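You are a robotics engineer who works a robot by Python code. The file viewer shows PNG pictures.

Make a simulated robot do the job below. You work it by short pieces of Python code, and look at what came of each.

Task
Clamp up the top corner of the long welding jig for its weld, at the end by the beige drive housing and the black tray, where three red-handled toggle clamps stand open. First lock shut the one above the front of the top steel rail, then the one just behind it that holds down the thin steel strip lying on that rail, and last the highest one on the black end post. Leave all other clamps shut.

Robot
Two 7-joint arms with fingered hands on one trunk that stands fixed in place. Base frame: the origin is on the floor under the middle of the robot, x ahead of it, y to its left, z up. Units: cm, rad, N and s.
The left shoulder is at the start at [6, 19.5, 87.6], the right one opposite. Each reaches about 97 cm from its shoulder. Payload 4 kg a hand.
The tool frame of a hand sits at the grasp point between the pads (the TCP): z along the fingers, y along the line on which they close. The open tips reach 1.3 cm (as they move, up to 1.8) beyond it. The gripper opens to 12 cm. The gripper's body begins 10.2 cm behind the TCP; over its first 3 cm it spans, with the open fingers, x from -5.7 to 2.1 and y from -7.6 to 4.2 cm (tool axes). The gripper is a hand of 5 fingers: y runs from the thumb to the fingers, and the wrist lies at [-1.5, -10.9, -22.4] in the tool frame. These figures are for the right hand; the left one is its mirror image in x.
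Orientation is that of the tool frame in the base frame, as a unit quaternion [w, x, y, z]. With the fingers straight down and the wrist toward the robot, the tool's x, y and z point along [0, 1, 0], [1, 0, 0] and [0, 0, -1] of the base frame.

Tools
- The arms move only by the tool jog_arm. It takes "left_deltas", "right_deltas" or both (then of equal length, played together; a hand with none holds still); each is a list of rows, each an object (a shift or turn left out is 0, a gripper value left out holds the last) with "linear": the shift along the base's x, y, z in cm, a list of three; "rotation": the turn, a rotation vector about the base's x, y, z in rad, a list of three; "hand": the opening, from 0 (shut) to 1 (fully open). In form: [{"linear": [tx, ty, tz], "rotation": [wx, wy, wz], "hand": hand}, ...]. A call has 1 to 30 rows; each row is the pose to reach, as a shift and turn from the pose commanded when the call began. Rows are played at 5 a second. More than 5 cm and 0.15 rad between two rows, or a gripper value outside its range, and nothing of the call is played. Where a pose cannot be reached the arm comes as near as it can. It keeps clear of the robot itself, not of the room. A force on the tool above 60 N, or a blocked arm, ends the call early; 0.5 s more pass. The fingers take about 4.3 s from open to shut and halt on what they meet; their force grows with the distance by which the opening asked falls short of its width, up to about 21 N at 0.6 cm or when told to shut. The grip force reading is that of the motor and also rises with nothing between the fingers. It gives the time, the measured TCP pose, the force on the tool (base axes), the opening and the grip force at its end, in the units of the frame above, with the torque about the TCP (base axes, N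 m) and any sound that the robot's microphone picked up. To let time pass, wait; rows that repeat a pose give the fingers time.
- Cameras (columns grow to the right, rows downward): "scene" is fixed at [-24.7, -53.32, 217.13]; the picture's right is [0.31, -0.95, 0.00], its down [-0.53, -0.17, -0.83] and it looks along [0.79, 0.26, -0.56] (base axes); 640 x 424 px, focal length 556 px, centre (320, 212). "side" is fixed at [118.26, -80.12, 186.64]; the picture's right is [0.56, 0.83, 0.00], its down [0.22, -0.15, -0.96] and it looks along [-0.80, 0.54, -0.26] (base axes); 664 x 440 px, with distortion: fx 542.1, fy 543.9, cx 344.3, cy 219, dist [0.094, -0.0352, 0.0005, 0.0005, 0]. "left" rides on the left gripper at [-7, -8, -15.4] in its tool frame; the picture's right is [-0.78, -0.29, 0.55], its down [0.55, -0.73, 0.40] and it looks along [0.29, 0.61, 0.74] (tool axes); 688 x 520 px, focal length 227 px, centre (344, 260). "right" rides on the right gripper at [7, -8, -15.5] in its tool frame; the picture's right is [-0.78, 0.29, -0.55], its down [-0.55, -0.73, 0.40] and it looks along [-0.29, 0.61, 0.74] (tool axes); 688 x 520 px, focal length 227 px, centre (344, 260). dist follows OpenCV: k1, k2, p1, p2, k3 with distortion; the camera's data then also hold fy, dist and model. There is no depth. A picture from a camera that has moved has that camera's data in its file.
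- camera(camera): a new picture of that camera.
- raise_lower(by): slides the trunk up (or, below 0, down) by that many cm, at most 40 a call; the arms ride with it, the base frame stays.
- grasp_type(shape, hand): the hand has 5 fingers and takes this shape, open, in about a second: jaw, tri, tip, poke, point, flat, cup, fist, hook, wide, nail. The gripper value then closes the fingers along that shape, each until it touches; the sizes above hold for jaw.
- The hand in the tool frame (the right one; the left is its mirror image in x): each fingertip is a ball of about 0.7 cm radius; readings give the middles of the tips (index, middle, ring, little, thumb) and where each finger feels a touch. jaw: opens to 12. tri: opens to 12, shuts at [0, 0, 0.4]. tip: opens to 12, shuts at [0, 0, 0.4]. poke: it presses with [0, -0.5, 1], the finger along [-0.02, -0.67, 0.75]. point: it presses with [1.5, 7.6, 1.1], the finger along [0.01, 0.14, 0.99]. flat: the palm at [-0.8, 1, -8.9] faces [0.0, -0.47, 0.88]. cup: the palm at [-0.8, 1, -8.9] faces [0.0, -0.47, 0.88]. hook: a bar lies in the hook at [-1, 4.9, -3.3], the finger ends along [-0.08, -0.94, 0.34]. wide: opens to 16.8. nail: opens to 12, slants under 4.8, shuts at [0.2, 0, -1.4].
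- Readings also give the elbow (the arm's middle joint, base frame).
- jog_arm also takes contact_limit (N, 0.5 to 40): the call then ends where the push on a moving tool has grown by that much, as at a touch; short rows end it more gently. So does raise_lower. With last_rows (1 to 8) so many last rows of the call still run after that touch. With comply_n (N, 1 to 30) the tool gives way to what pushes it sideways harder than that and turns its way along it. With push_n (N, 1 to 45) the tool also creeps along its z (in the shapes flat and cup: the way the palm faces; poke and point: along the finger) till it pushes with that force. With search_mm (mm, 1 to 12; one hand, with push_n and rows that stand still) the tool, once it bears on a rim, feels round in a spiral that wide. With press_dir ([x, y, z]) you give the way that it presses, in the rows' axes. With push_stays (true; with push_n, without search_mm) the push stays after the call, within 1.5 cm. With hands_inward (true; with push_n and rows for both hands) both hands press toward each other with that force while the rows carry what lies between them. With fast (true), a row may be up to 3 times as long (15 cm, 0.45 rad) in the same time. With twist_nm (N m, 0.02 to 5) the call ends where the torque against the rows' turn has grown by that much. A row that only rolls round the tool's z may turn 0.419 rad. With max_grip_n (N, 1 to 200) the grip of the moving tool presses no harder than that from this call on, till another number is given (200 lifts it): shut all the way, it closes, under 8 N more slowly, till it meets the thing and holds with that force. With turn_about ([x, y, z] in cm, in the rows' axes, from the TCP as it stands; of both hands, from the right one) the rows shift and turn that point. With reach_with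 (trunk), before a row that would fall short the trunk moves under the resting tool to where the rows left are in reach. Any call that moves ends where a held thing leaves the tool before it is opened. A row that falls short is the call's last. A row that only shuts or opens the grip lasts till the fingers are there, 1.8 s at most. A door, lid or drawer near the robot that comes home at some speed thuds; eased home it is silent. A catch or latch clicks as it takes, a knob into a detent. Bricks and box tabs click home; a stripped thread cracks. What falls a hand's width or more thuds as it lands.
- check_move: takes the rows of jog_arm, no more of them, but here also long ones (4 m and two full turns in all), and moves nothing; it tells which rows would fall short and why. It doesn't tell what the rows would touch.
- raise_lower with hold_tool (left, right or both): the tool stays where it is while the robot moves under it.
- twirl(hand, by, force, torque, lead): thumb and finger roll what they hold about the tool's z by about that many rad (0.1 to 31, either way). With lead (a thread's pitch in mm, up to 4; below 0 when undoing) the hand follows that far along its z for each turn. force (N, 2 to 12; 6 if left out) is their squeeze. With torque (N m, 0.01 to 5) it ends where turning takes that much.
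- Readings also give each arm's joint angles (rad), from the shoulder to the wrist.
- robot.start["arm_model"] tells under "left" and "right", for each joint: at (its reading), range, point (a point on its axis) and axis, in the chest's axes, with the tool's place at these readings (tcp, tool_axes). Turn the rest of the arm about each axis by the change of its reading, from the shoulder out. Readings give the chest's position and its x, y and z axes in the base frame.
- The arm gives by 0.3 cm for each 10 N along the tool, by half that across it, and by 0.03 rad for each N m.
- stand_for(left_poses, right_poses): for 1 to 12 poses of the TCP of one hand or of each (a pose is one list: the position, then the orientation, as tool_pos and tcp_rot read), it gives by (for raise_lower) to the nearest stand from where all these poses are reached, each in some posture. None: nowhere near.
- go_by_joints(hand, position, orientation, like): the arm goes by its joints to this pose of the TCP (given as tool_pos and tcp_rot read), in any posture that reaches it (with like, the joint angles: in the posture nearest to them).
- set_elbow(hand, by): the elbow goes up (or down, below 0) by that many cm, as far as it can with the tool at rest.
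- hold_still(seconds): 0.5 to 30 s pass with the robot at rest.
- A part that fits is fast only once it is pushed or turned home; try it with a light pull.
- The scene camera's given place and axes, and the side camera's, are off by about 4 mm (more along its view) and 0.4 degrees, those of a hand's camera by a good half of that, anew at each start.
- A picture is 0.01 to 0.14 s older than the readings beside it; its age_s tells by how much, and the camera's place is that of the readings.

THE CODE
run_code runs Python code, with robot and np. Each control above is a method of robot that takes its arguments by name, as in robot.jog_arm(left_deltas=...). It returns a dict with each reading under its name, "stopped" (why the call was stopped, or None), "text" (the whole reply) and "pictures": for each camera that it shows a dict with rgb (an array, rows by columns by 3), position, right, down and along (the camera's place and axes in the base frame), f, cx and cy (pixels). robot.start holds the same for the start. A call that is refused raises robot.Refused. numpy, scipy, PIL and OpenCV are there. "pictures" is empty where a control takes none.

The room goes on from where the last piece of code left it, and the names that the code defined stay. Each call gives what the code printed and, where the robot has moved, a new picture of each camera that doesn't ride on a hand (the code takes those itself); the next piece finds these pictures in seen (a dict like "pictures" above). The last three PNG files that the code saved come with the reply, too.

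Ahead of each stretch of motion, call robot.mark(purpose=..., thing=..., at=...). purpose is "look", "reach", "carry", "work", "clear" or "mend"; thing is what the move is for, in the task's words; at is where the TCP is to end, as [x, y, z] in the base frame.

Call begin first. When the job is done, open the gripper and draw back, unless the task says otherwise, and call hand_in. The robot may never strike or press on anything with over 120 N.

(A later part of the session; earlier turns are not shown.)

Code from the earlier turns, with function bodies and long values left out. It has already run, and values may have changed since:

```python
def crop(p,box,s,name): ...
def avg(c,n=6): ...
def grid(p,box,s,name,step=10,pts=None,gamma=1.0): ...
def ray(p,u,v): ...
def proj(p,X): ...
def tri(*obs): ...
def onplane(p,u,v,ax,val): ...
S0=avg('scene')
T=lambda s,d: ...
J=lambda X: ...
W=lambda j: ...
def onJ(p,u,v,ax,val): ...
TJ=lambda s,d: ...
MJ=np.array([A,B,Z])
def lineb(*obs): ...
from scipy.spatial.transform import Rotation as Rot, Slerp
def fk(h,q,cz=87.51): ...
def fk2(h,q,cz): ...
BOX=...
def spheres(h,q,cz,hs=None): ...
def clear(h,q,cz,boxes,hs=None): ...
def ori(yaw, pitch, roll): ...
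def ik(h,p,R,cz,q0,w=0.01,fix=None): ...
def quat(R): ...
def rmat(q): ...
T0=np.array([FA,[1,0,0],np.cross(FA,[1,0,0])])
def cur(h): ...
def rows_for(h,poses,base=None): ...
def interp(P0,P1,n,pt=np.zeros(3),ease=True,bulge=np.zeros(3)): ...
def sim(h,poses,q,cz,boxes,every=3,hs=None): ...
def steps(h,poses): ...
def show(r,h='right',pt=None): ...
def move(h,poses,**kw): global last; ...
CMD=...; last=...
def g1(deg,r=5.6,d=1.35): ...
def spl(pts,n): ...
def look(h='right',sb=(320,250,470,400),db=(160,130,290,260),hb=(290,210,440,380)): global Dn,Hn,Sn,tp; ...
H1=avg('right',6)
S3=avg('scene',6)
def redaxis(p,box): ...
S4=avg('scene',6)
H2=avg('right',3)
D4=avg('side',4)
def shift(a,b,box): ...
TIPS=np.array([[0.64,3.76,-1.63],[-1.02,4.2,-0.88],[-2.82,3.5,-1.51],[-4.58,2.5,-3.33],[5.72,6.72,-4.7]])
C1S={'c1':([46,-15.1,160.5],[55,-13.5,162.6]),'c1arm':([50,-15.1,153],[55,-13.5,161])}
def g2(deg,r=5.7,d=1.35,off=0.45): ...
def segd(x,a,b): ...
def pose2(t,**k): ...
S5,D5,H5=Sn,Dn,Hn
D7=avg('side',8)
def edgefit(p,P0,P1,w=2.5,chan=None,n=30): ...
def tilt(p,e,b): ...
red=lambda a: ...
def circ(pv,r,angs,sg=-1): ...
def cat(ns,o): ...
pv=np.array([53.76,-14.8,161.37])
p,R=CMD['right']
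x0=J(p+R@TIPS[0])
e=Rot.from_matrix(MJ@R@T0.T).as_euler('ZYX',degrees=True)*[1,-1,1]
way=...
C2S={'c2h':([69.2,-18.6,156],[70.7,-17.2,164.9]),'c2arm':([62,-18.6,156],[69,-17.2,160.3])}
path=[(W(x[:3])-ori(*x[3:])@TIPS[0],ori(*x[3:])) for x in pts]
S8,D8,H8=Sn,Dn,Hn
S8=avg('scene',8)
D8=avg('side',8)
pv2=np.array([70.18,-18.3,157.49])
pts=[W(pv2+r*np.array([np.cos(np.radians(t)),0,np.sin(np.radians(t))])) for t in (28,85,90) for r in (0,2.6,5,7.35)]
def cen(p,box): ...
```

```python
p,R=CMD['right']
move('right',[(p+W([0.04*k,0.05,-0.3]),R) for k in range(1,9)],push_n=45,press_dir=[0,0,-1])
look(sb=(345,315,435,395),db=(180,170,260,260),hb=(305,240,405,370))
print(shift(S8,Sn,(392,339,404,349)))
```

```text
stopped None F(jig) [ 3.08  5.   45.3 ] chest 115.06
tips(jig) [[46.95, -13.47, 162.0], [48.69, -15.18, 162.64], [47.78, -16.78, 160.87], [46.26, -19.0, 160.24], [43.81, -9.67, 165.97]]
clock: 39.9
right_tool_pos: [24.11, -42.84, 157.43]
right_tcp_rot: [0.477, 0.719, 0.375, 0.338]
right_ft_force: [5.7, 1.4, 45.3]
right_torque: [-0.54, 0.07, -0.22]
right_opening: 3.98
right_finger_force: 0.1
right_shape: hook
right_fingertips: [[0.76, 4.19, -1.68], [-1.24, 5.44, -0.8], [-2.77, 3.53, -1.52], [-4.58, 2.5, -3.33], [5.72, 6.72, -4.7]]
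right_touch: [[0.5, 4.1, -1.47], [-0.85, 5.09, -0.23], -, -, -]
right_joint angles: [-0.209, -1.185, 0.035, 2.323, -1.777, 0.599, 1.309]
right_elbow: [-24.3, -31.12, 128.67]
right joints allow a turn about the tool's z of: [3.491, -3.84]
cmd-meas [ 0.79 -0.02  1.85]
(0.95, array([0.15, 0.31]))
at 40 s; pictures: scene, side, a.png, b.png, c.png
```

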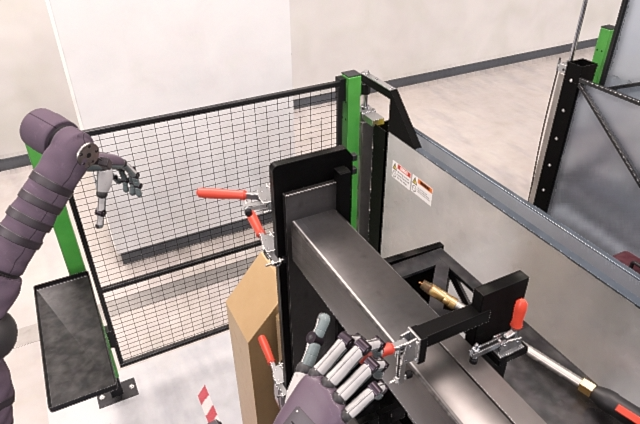

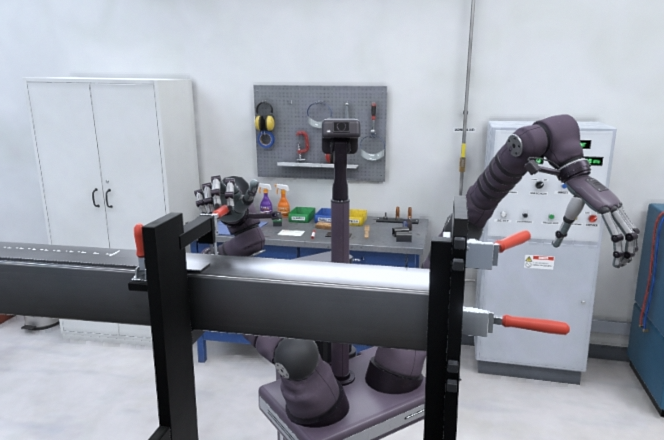

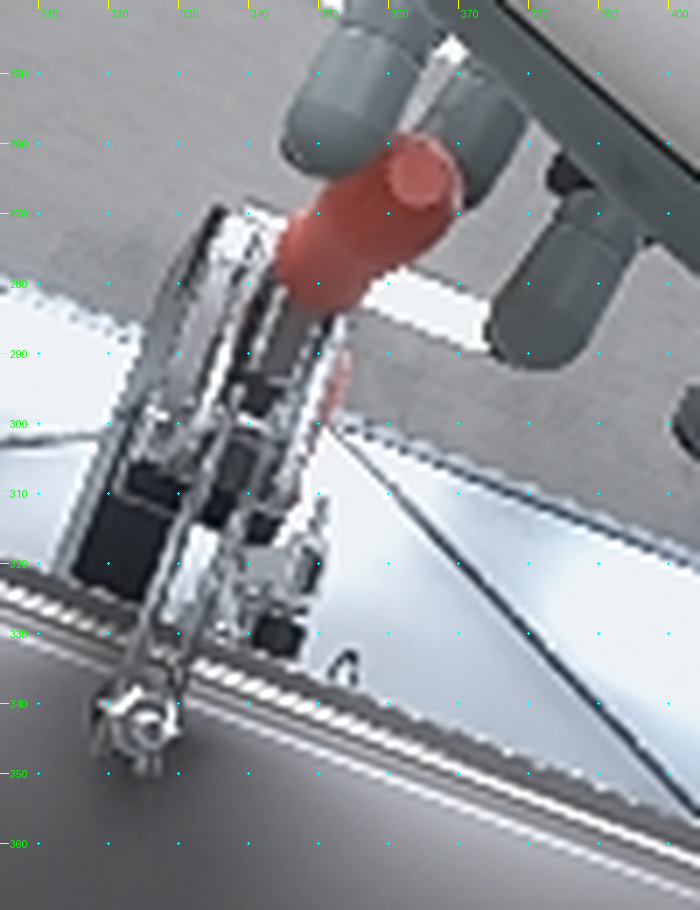

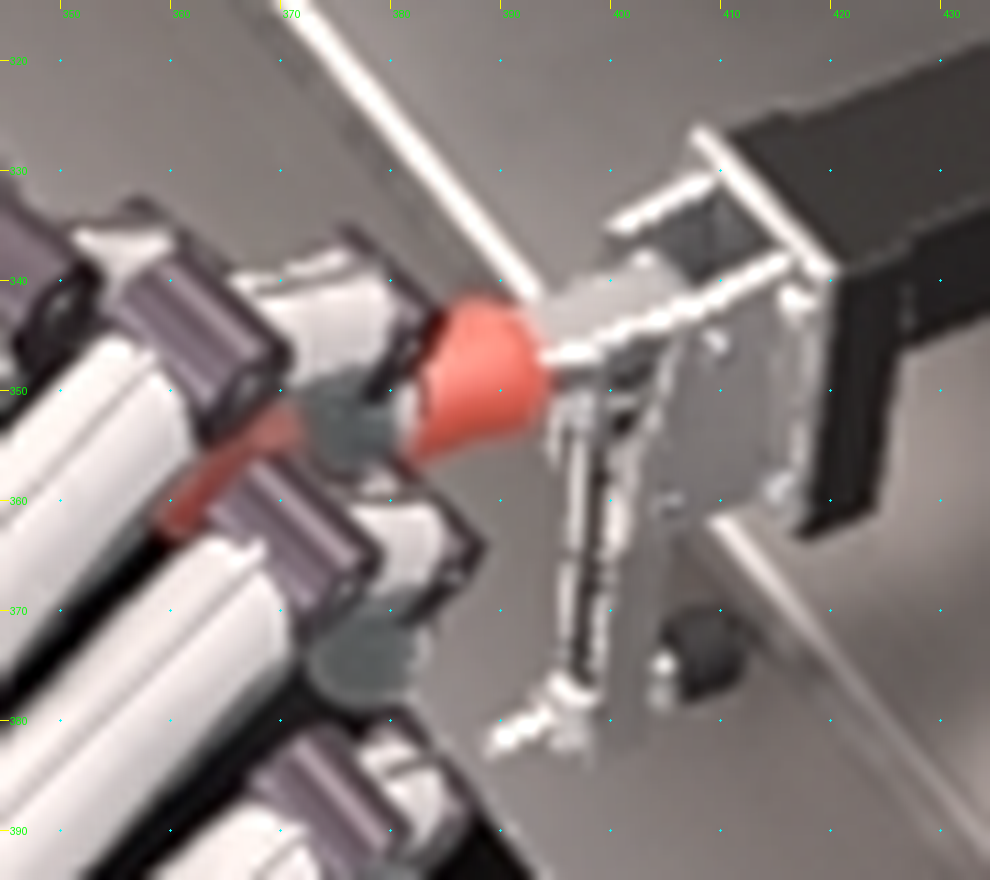

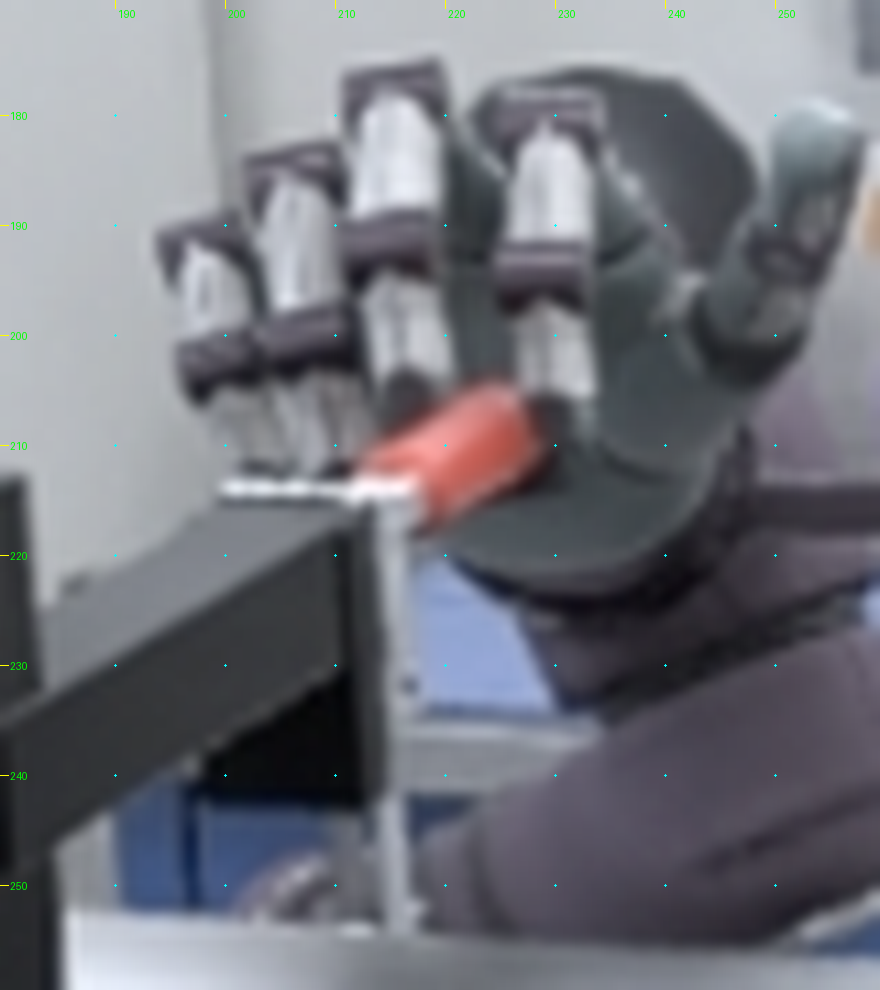

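```python
S9=avg('scene',8);D9=avg('side',8);H9=avg('right',6)
redm=lambda a:a[...,0]-a[...,1]
for nm,im in [('0',D7),('0',D8),('27',D4),('45',D9)]:
    e=edgefit(im,(221.5,215.3),(227,211.3),chan=redm,w=3);print('side',nm,((e[0]+e[1])/2).round(2))
for nm,im in [('0',S5),('0',S8),('20',S3),('27',S4),('45',S9)]:
    print('scene',nm,'steel',shift(S5,im,(392,339,404,349)),'pad',shift(S5,im,(402,367,414,381)),'plate',shift(S5,im,(408,324,428,366)),'rail',edgefit(im,(445,400),(460,417),w=1.5)[0].round(2),shift(S0,im,(280,175,345,235)))
for nm,im,uv in [('0',H8,(356,282.3)),('20',H1,(360.8,270)),('27',H2,(359.6,277.2)),('45',H9,(364.3,264.8))]:
    print('hand',nm,onJ(im,*uv,0,46.25))
for i,im in enumerate([S5,S9]): grid(im,(385,335,425,390),16,f'b{i}.png',gamma=.7)
cat(['b0.png','b1.png'],'b.png')
for i,im in enumerate([H8,H9]): grid(im,(300,250,375,375),8,f'a{i}.png',gamma=.7)
cat(['a0.png','a1.png'],'a.png')
```

```text
side 0 [224.15 213.16]
side 0 [224.13 213.14]
side 27 [224.16 213.17]
side 45 [224.41 213.53]
scene 0 steel (1.0, array([0., 0.])) pad (1.0, array([0., 0.])) plate (1.0, array([0., 0.])) rail [444.8  400.18] (0.996, array([0.03, 0.03]))
scene 0 steel (0.995, array([0.01, 0.04])) pad (0.935, array([0.22, 0.02])) plate (0.994, array([0.05, 0.05])) rail [444.41 400.52] (0.996, array([0.04, 0.  ]))
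scene 20 steel (0.992, array([0.04, 0.03])) pad (0.955, array([ 0.2 , -0.02])) plate (0.995, array([0.06, 0.06])) rail [444.41 400.52] (0.996, array([0.03, 0.03]))
scene 27 steel (0.987, array([0.03, 0.05])) pad (0.957, array([ 0.2 , -0.04])) plate (0.996, array([0.06, 0.04])) rail [444.4  400.53] (0.996, array([0.04, 0.03]))
scene 45 steel (0.95, array([0.11, 0.33])) pad (0.929, array([0.01, 0.05])) plate (0.995, array([0.05, 0.06])) rail [444.4  400.53] (0.996, array([0.04, 0.01]))
hand 0 [ 46.25 -14.1  161.96]
hand 20 [ 46.25 -14.3  161.78]
hand 27 [ 46.25 -14.21 161.93]
hand 45 [ 46.25 -14.12 161.65]
at 40 s; pictures: b.png, a.png
```

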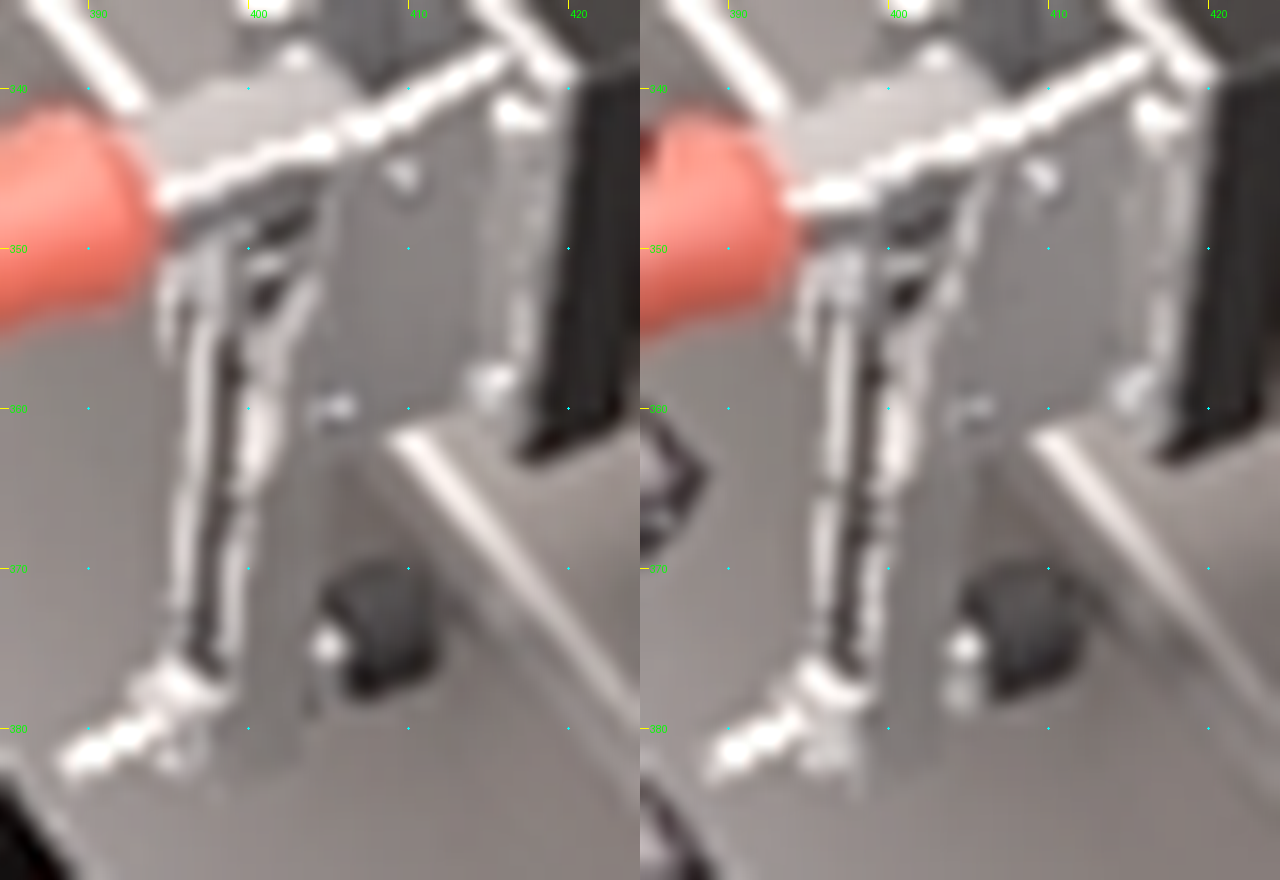

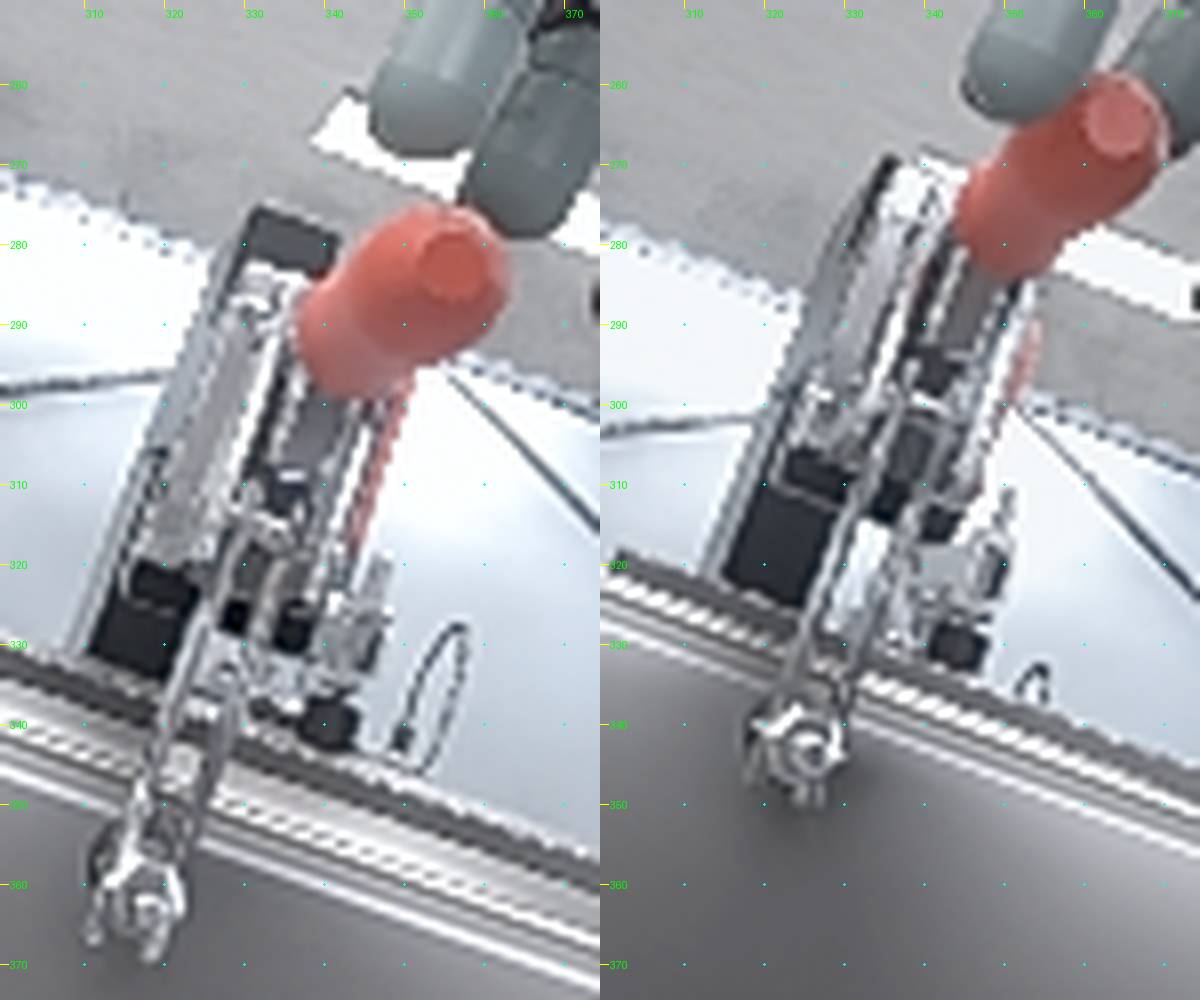

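```python
p,R=CMD['right']
move('right',[(p+W([0,0,-0.16*min(k,3)]),R) for k in range(1,6)],contact_limit=11)
look(sb=(345,315,435,395),db=(180,170,260,260),hb=(305,240,405,370))
e=edgefit(Dn,(221.5,215.3),(227,211.3),chan=redm,w=3);print('side',((e[0]+e[1])/2).round(2),shift(S5,Sn,(392,339,404,349)))
```

```text
stopped None F(jig) [-6.05  4.43 31.7 ] chest 115.04
tips(jig) [[45.47, -13.56, 159.97], [48.39, -15.05, 162.52], [47.47, -16.71, 160.23], [45.94, -18.91, 159.59], [43.5, -9.56, 165.27]]
clock: 41.6
right_tool_pos: [23.99, -42.62, 156.78]
right_tcp_rot: [0.483, 0.717, 0.372, 0.337]
right_ft_force: [-1.2, 7.4, 31.7]
right_mean force: [1.98, 6.03, 36.96]
right_torque: [-0.86, -0.21, -0.33]
right_opening: 3.83
right_finger_force: 0.0
right_shape: hook
right_fingertips: [[0.72, 2.51, -2.39], [-1.12, 5.93, -0.93], [-2.77, 3.53, -1.52], [-4.58, 2.5, -3.33], [5.72, 6.72, -4.7]]
right_touch: [[0.35, 4.18, -2.11], [-0.74, 5.74, -0.2], -, -, -]
right_joint angles: [-0.215, -1.201, 0.024, 2.351, -1.82, 0.6, 1.339]
right_elbow: [-24.89, -31.19, 128.24]
right joints allow a turn about the tool's z of: [3.491, -3.84]
cmd-meas [ 1.03 -0.09  2.02]
side [224.7  213.92] (0.906, array([0.01, 0.5 ]))
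at 42 s; pictures: scene, side, a.png, b.png, c.png
```

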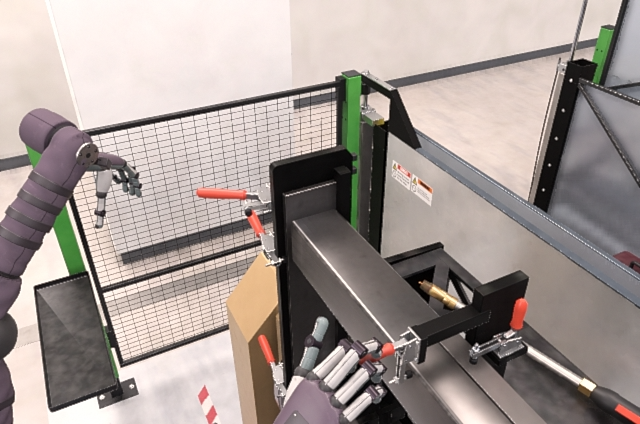

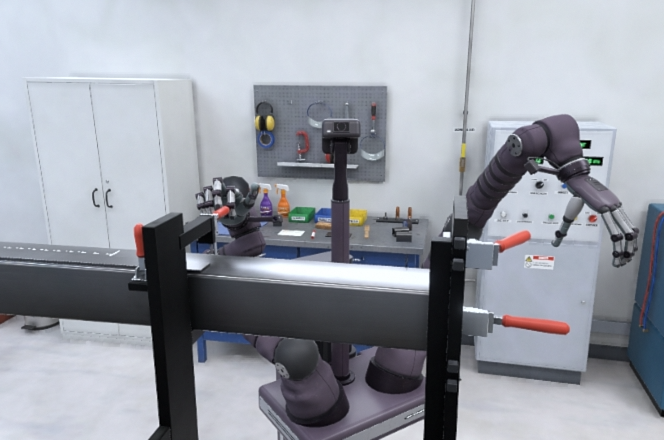

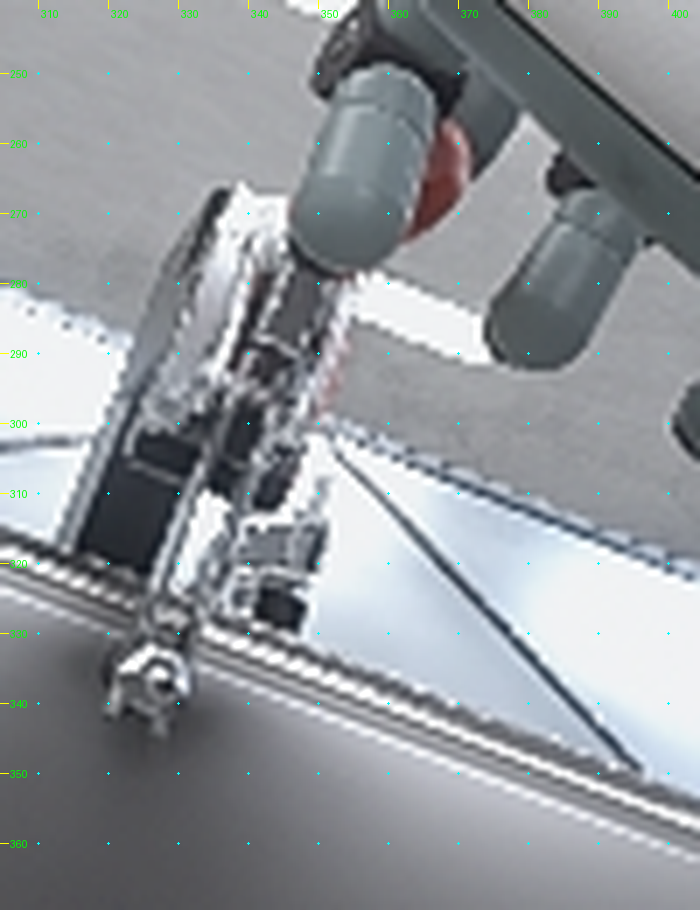

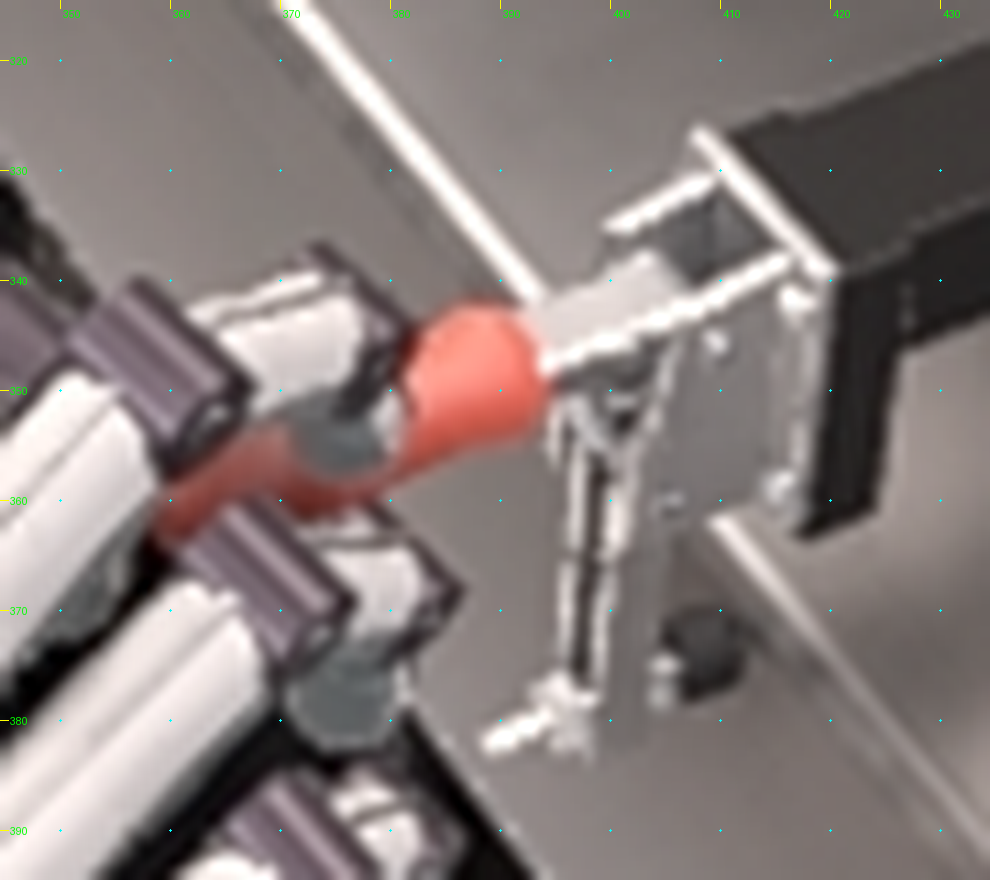

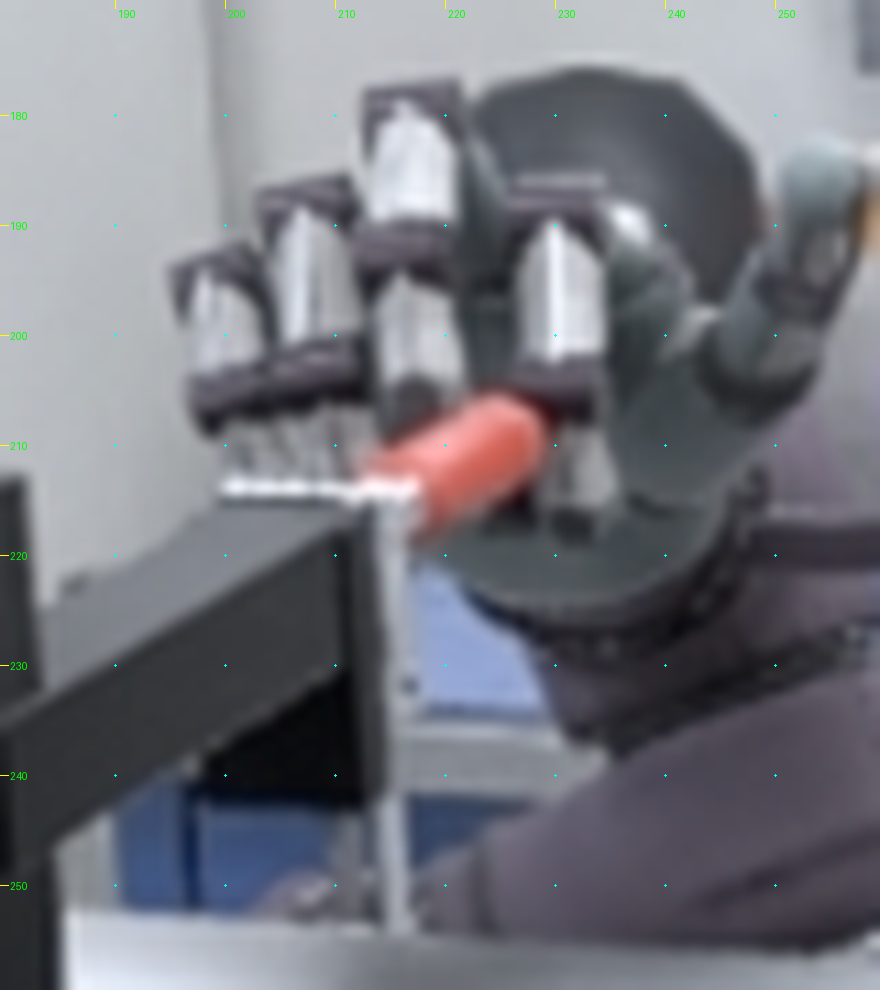

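```python
PALM=np.array([-0.8,1,-8.9])
p,R=CMD['right'];CMD['right']=(p-[0,0,3.07],R);p,R=CMD['right']
x0=J(p+R@PALM);print(x0)
way=[[*x0,12,17,9],[x0[0]-0.2,x0[1],x0[2]+4.5,12,16,9],[44.5,-14.5,169.5,12,-10,3]]
pts=spl(way,9);path=[(W(x[:3])-ori(*x[3:])@PALM,ori(*x[3:])) for x in pts]
print([list(J(p+R@TIPS[0])) for p,R in path])
robot.mark(purpose='mend',thing='toggle clamp above the front of the top rail: take its stiff handle with the palm',at=[float(x) for x in W([47.2,-14.3,162.5])-path[-1][1]@PALM])
move('right',path)
if not last['stopped'] and min(J(cur('right')[0]+cur('right')[1]@np.array(t))[2] for t in last['right_fingertips'])>164.3:
    last=robot.grasp_type(shape='flat',hand='right');show(last)
CMD['right']=cur('right')
look(sb=(300,220,500,424),db=(150,130,290,270),hb=(280,180,520,440))
e=edgefit(Dn,(221.5,215.3),(227,211.3),chan=redm,w=3);print('side',((e[0]+e[1])/2).round(2))
```

```text
[ 40.62 -16.96 159.54]
[[np.float64(47.48), np.float64(-13.59), np.float64(161.21)], [np.float64(47.32), np.float64(-13.65), np.float64(162.4)], [np.float64(47.31), np.float64(-13.63), np.float64(163.46)], [np.float64(47.53), np.float64(-13.49), np.float64(164.34)], [np.float64(48.02), np.float64(-13.21), np.float64(164.99)], [np.float64(48.69), np.float64(-12.83), np.float64(165.44)], [np.float64(49.46), np.float64(-12.37), np.float64(165.75)], [np.float64(50.24), np.float64(-11.88), np.float64(165.99)], [np.float64(50.97), np.float64(-11.38), np.float64(166.2)]]
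stopped None F(jig) [ 0.99 -0.43  0.  ] chest 115.16
tips(jig) [[50.97, -11.37, 165.76], [52.11, -12.89, 165.31], [51.62, -14.8, 165.31], [50.05, -17.0, 165.85], [50.18, -6.69, 170.27]]
clock: 44.0
right_tool_pos: [26.66, -43.44, 161.96]
right_tcp_rot: [0.306, 0.824, 0.435, 0.195]
right_ft_force: [0.4, -1.0, 0.0]
right_torque: [-0.03, 0.01, 0.03]
right_opening: 3.99
right_finger_force: 0.0
right_shape: hook
right_fingertips: [[0.74, 3.74, -1.68], [-1.0, 4.1, -0.87], [-2.77, 3.53, -1.52], [-4.58, 2.5, -3.33], [5.72, 6.72, -4.7]]
right_joint angles: [-0.192, -0.742, 0.248, 1.672, -1.084, 1.175, 0.663]
right_elbow: [-14.76, -32.0, 141.02]
right joints allow a turn about the tool's z of: [1.92, -1.745]
cmd-meas [ 0.   -0.08  0.39]
stopped None F(jig) [ 0.42 -0.57  0.7 ] chest 115.16
tips(jig) [[56.06, -10.11, 171.31], [57.74, -12.16, 171.33], [57.18, -14.5, 170.93], [54.84, -17.23, 169.99], [50.54, -7.72, 171.18]]
clock: 44.9
right_tool_pos: [26.69, -43.46, 161.95]
right_tcp_rot: [0.307, 0.824, 0.435, 0.195]
right_ft_force: [-0.1, -0.7, 0.7]
right_torque: [0.04, 0.01, -0.01]
right_opening: 11.41
right_finger_force: 0.1
right_shape: flat
right_fingertips: [[1.26, 11.32, -2.24], [-1.08, 12.34, -1.51], [-3.28, 11.4, -1.99], [-5.54, 8.75, -3.3], [4.69, 7.47, -5.34]]
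right_joint angles: [-0.192, -0.744, 0.248, 1.674, -1.086, 1.173, 0.665]
right_elbow: [-14.76, -32.0, 141.02]
side [224.73 213.96]
at 45 s; pictures: scene, side, a.png, b.png, c.png
```

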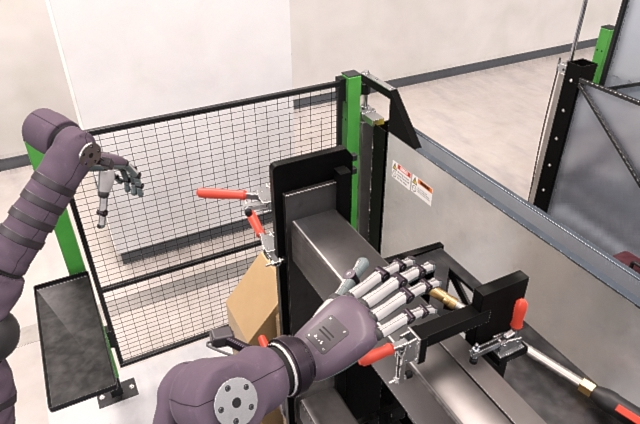

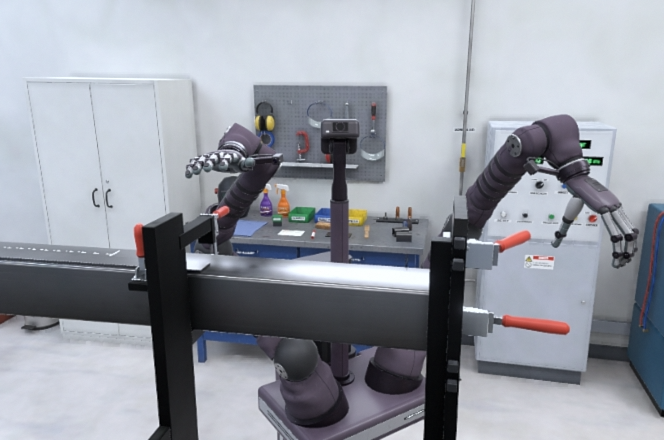

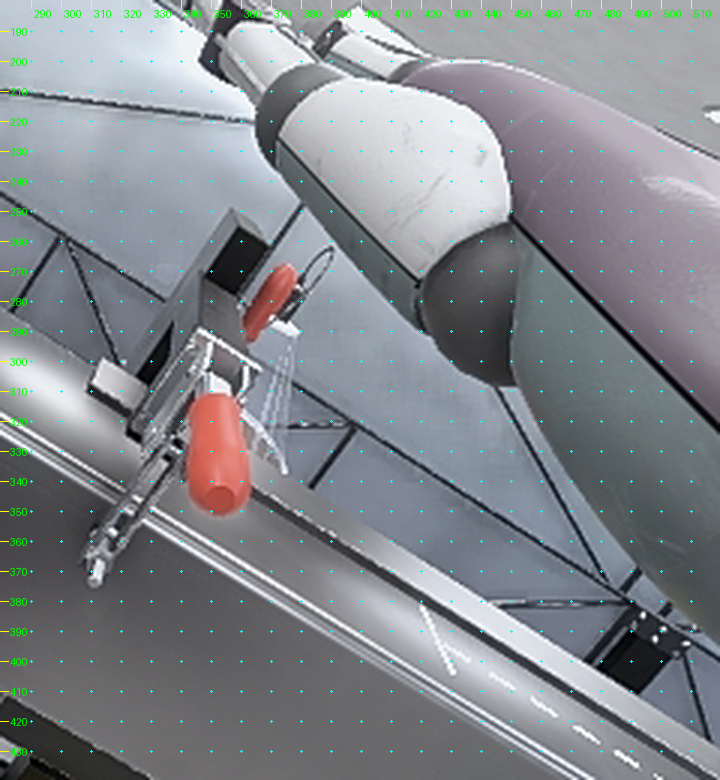

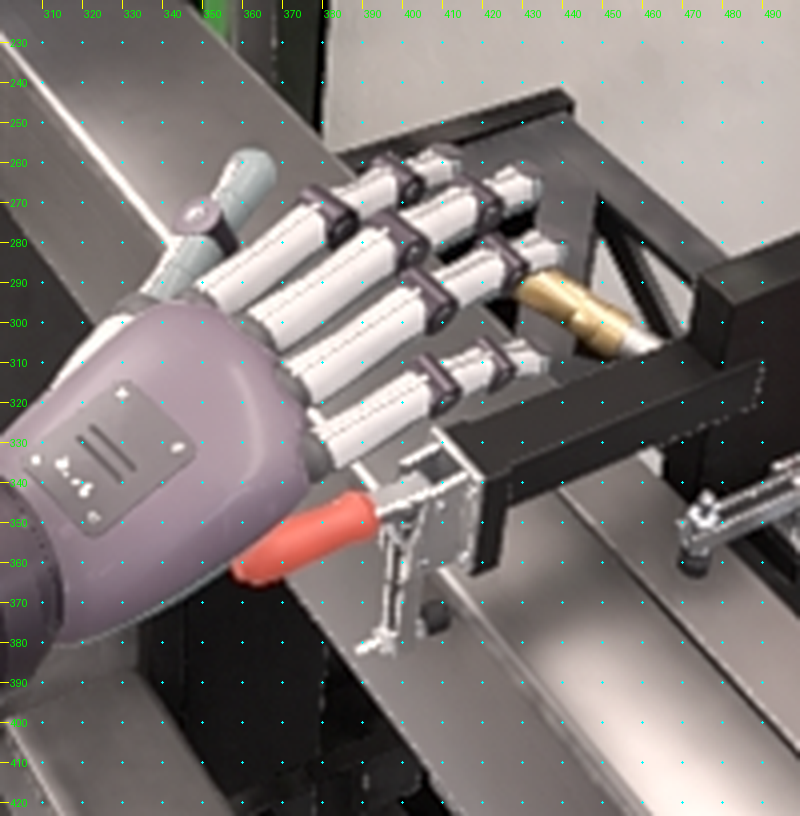

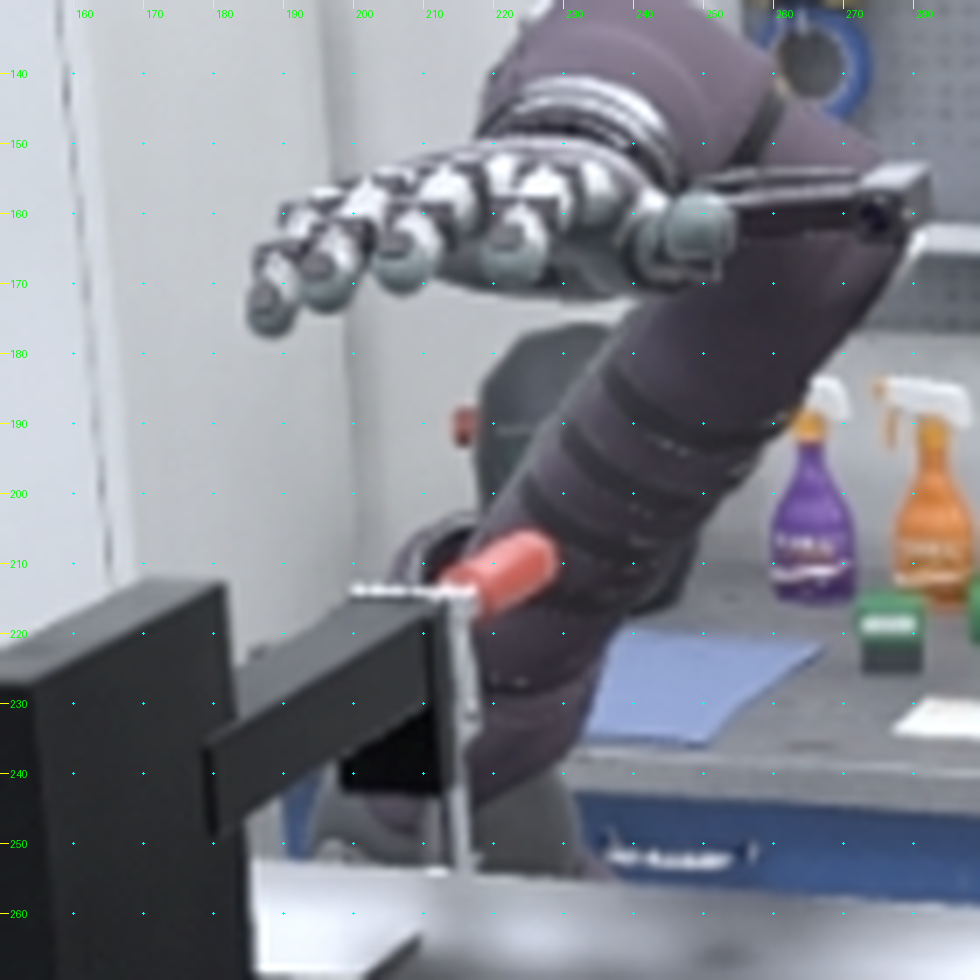

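```python
Rp=ori(12,-4,2)
P1=(W([48.2,-14.2,163.7])-Rp@PALM,Rp)
robot.mark(purpose='work',thing='toggle clamp above the front of the top rail: press its handle home with the palm',at=[float(x) for x in P1[0]-[0,0,1.5]])
move('right',interp(CMD['right'],P1,6,pt=PALM))
if not last['stopped']:
    move('right',[(P1[0]+W([0.1*min(k,5),0,0]),Rp) for k in range(1,13)],push_n=45,press_dir=[0,0,-1])
look(sb=(330,280,470,410),db=(170,160,270,260),hb=(300,180,520,400))
e=edgefit(Dn,(221.5,216.3),(227,212.3),chan=redm,w=4);print('side',((e[0]+e[1])/2).round(2),'palm',J(cur('right')[0]+cur('right')[1]@PALM))
```

```text
stopped None F(jig) [-0.28  0.   -0.2 ] chest 115.16
tips(jig) [[59.13, -9.94, 167.72], [60.78, -12.02, 168.12], [60.29, -14.38, 167.69], [58.07, -17.18, 166.75], [53.84, -7.5, 166.54]]
clock: 46.6
right_tool_pos: [29.86, -46.28, 157.2]
right_tcp_rot: [0.358, 0.801, 0.431, 0.212]
right_ft_force: [-0.2, 0.2, -0.2]
right_torque: [0.03, 0.02, -0.01]
right_opening: 11.41
right_finger_force: 0.0
right_shape: flat
right_fingertips: [[1.21, 11.65, -2.57], [-1.15, 12.78, -1.98], [-3.37, 11.87, -2.48], [-5.68, 9.41, -3.99], [4.66, 7.62, -5.25]]
right_joint angles: [-0.175, -0.859, 0.096, 1.963, -1.237, 0.86, 0.798]
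right_elbow: [-17.91, -32.01, 138.22]
right joints allow a turn about the tool's z of: [2.443, -2.094]
cmd-meas [ 0.15  0.04 -0.07]
stopped None F(jig) [ 5.55 -5.2  43.8 ] chest 115.14
tips(jig) [[59.31, -9.65, 164.6], [61.04, -11.67, 164.92], [60.58, -14.05, 164.56], [58.39, -16.93, 163.8], [53.81, -7.39, 163.72]]
clock: 49.1
right_tool_pos: [29.53, -45.98, 154.49]
right_tcp_rot: [0.328, 0.807, 0.448, 0.201]
right_ft_force: [0.3, -7.6, 43.8]
right_mean force: [0.72, -6.95, 41.68]
right_torque: [1.61, 2.47, 0.49]
right_opening: 11.41
right_finger_force: 0.1
right_shape: flat
right_fingertips: [[1.21, 11.65, -2.57], [-1.15, 12.78, -1.98], [-3.37, 11.87, -2.48], [-5.68, 9.41, -3.99], [4.65, 7.55, -5.3]]
right_touch: [-, -, -, -, [0.1, 0.12, -9.87]]
right_joint angles: [-0.192, -0.876, 0.082, 1.986, -1.164, 0.894, 0.742]
right_elbow: [-18.35, -32.53, 137.37]
right joints allow a turn about the tool's z of: [2.793, -2.269]
cmd-meas [1.1  0.06 2.64]
side [222.95 212.51] palm [ 48.09 -14.29 161.44]
at 49 s; pictures: scene, side, a.png, b.png, c.png
```

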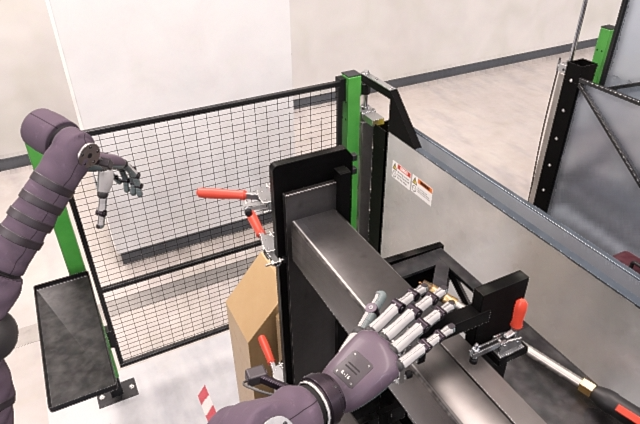

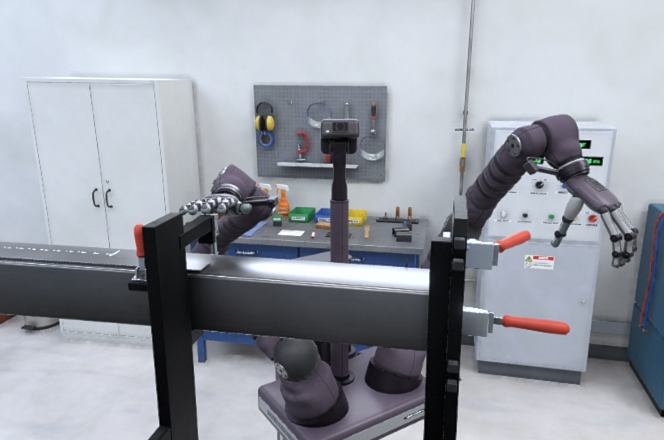

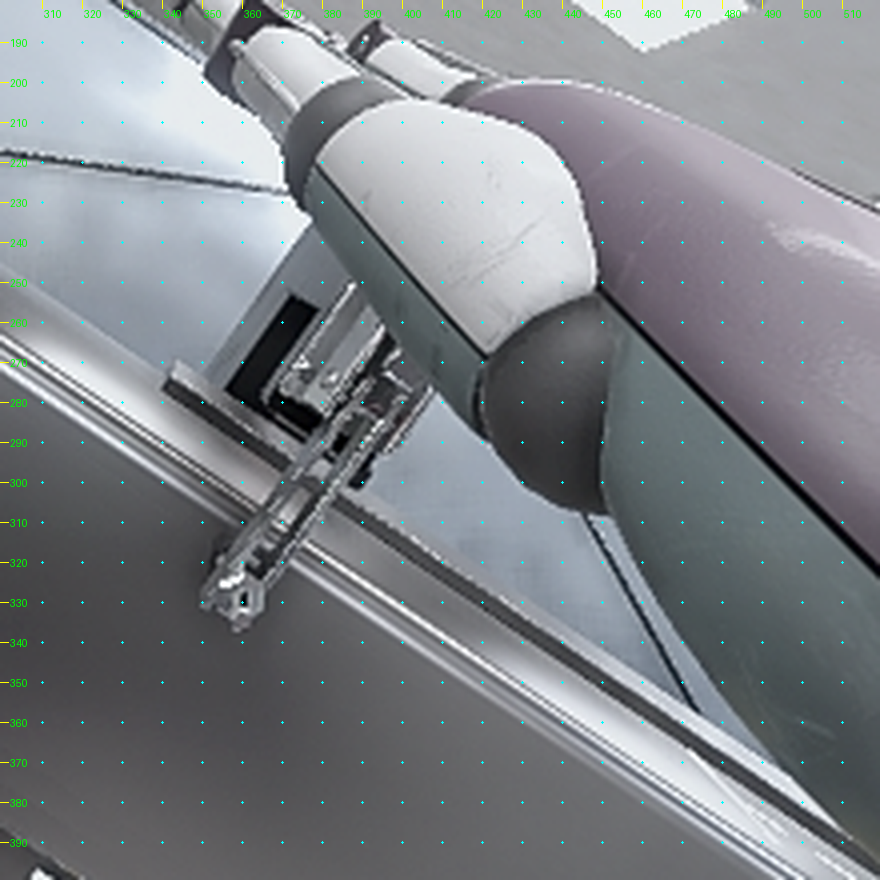

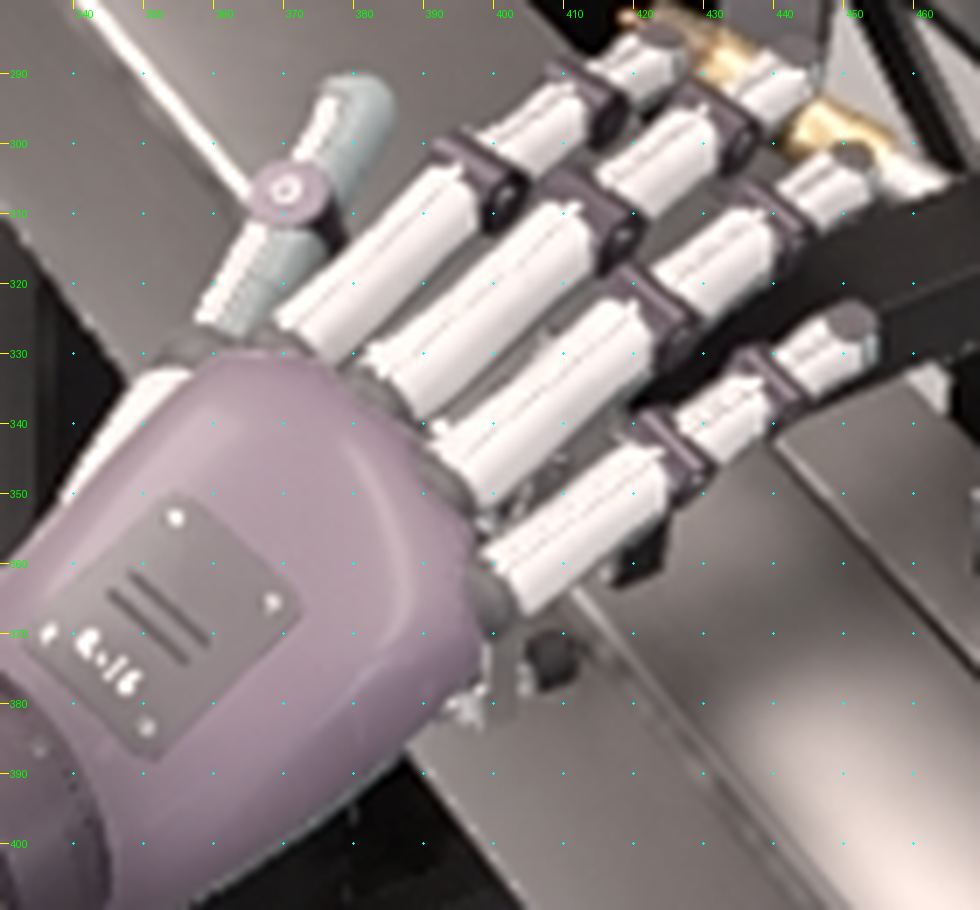

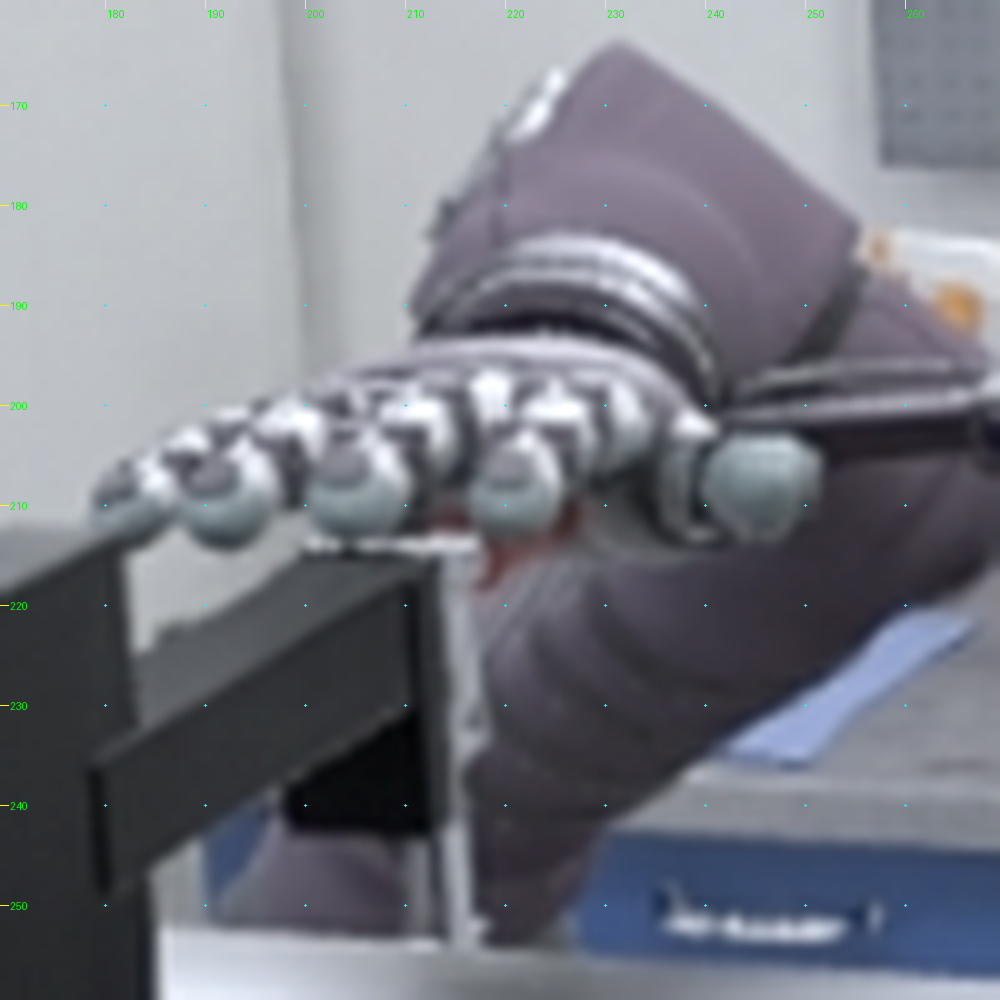

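```python
D10=avg('side',8)
p,R=cur('right');F=np.array(last['right_ft_force']);Tq=np.array(last['right_torque'])*100
r0=np.cross(F,Tq)/(F@F);c=p+r0;c=c+F*(162-c[2])/F[2];print('contact',J(c))
z0=p[2]
move('right',[CMD['right']]*10,push_n=45,press_dir=[0,0,-1])
print('sank',z0-cur('right')[0][2],'palm',J(cur('right')[0]+cur('right')[1]@PALM))
D11=avg('side',8)
for i,im in enumerate([D8,D9,D10,D11]): grid(im,(208,198,234,226),14,f'c{i}.png',gamma=.6,step=5)
cat([f'c{i}.png' for i in range(4)],'c.png')
```

```text
contact [ 47.65 -14.26 162.  ]
stopped None F(jig) [ 7.03 -6.41 45.6 ] chest 115.14
tips(jig) [[59.31, -9.63, 164.6], [61.04, -11.65, 164.91], [60.59, -14.03, 164.56], [58.4, -16.91, 163.81], [53.88, -7.44, 163.82]]
clock: 51.4
right_tool_pos: [29.53, -45.98, 154.49]
right_tcp_rot: [0.328, 0.807, 0.449, 0.201]
right_ft_force: [0.5, -9.5, 45.6]
right_mean force: [0.17, -8.39, 44.67]
right_torque: [1.67, 2.59, 0.54]
right_opening: 11.41
right_finger_force: 0.1
right_shape: flat
right_fingertips: [[1.21, 11.65, -2.57], [-1.15, 12.78, -1.98], [-3.37, 11.87, -2.48], [-5.68, 9.41, -3.99], [4.58, 7.67, -5.33]]
right_touch: [-, -, -, -, [0.09, -0.12, -9.81]]
right_joint angles: [-0.192, -0.876, 0.082, 1.986, -1.164, 0.892, 0.742]
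right_elbow: [-18.26, -32.33, 137.4]
right joints allow a turn about the tool's z of: [2.793, -2.269]
cmd-meas [1.1  0.06 2.64]
sank 0.0 palm [ 48.09 -14.29 161.44]
at 51 s; pictures: scene, side, c.png
```

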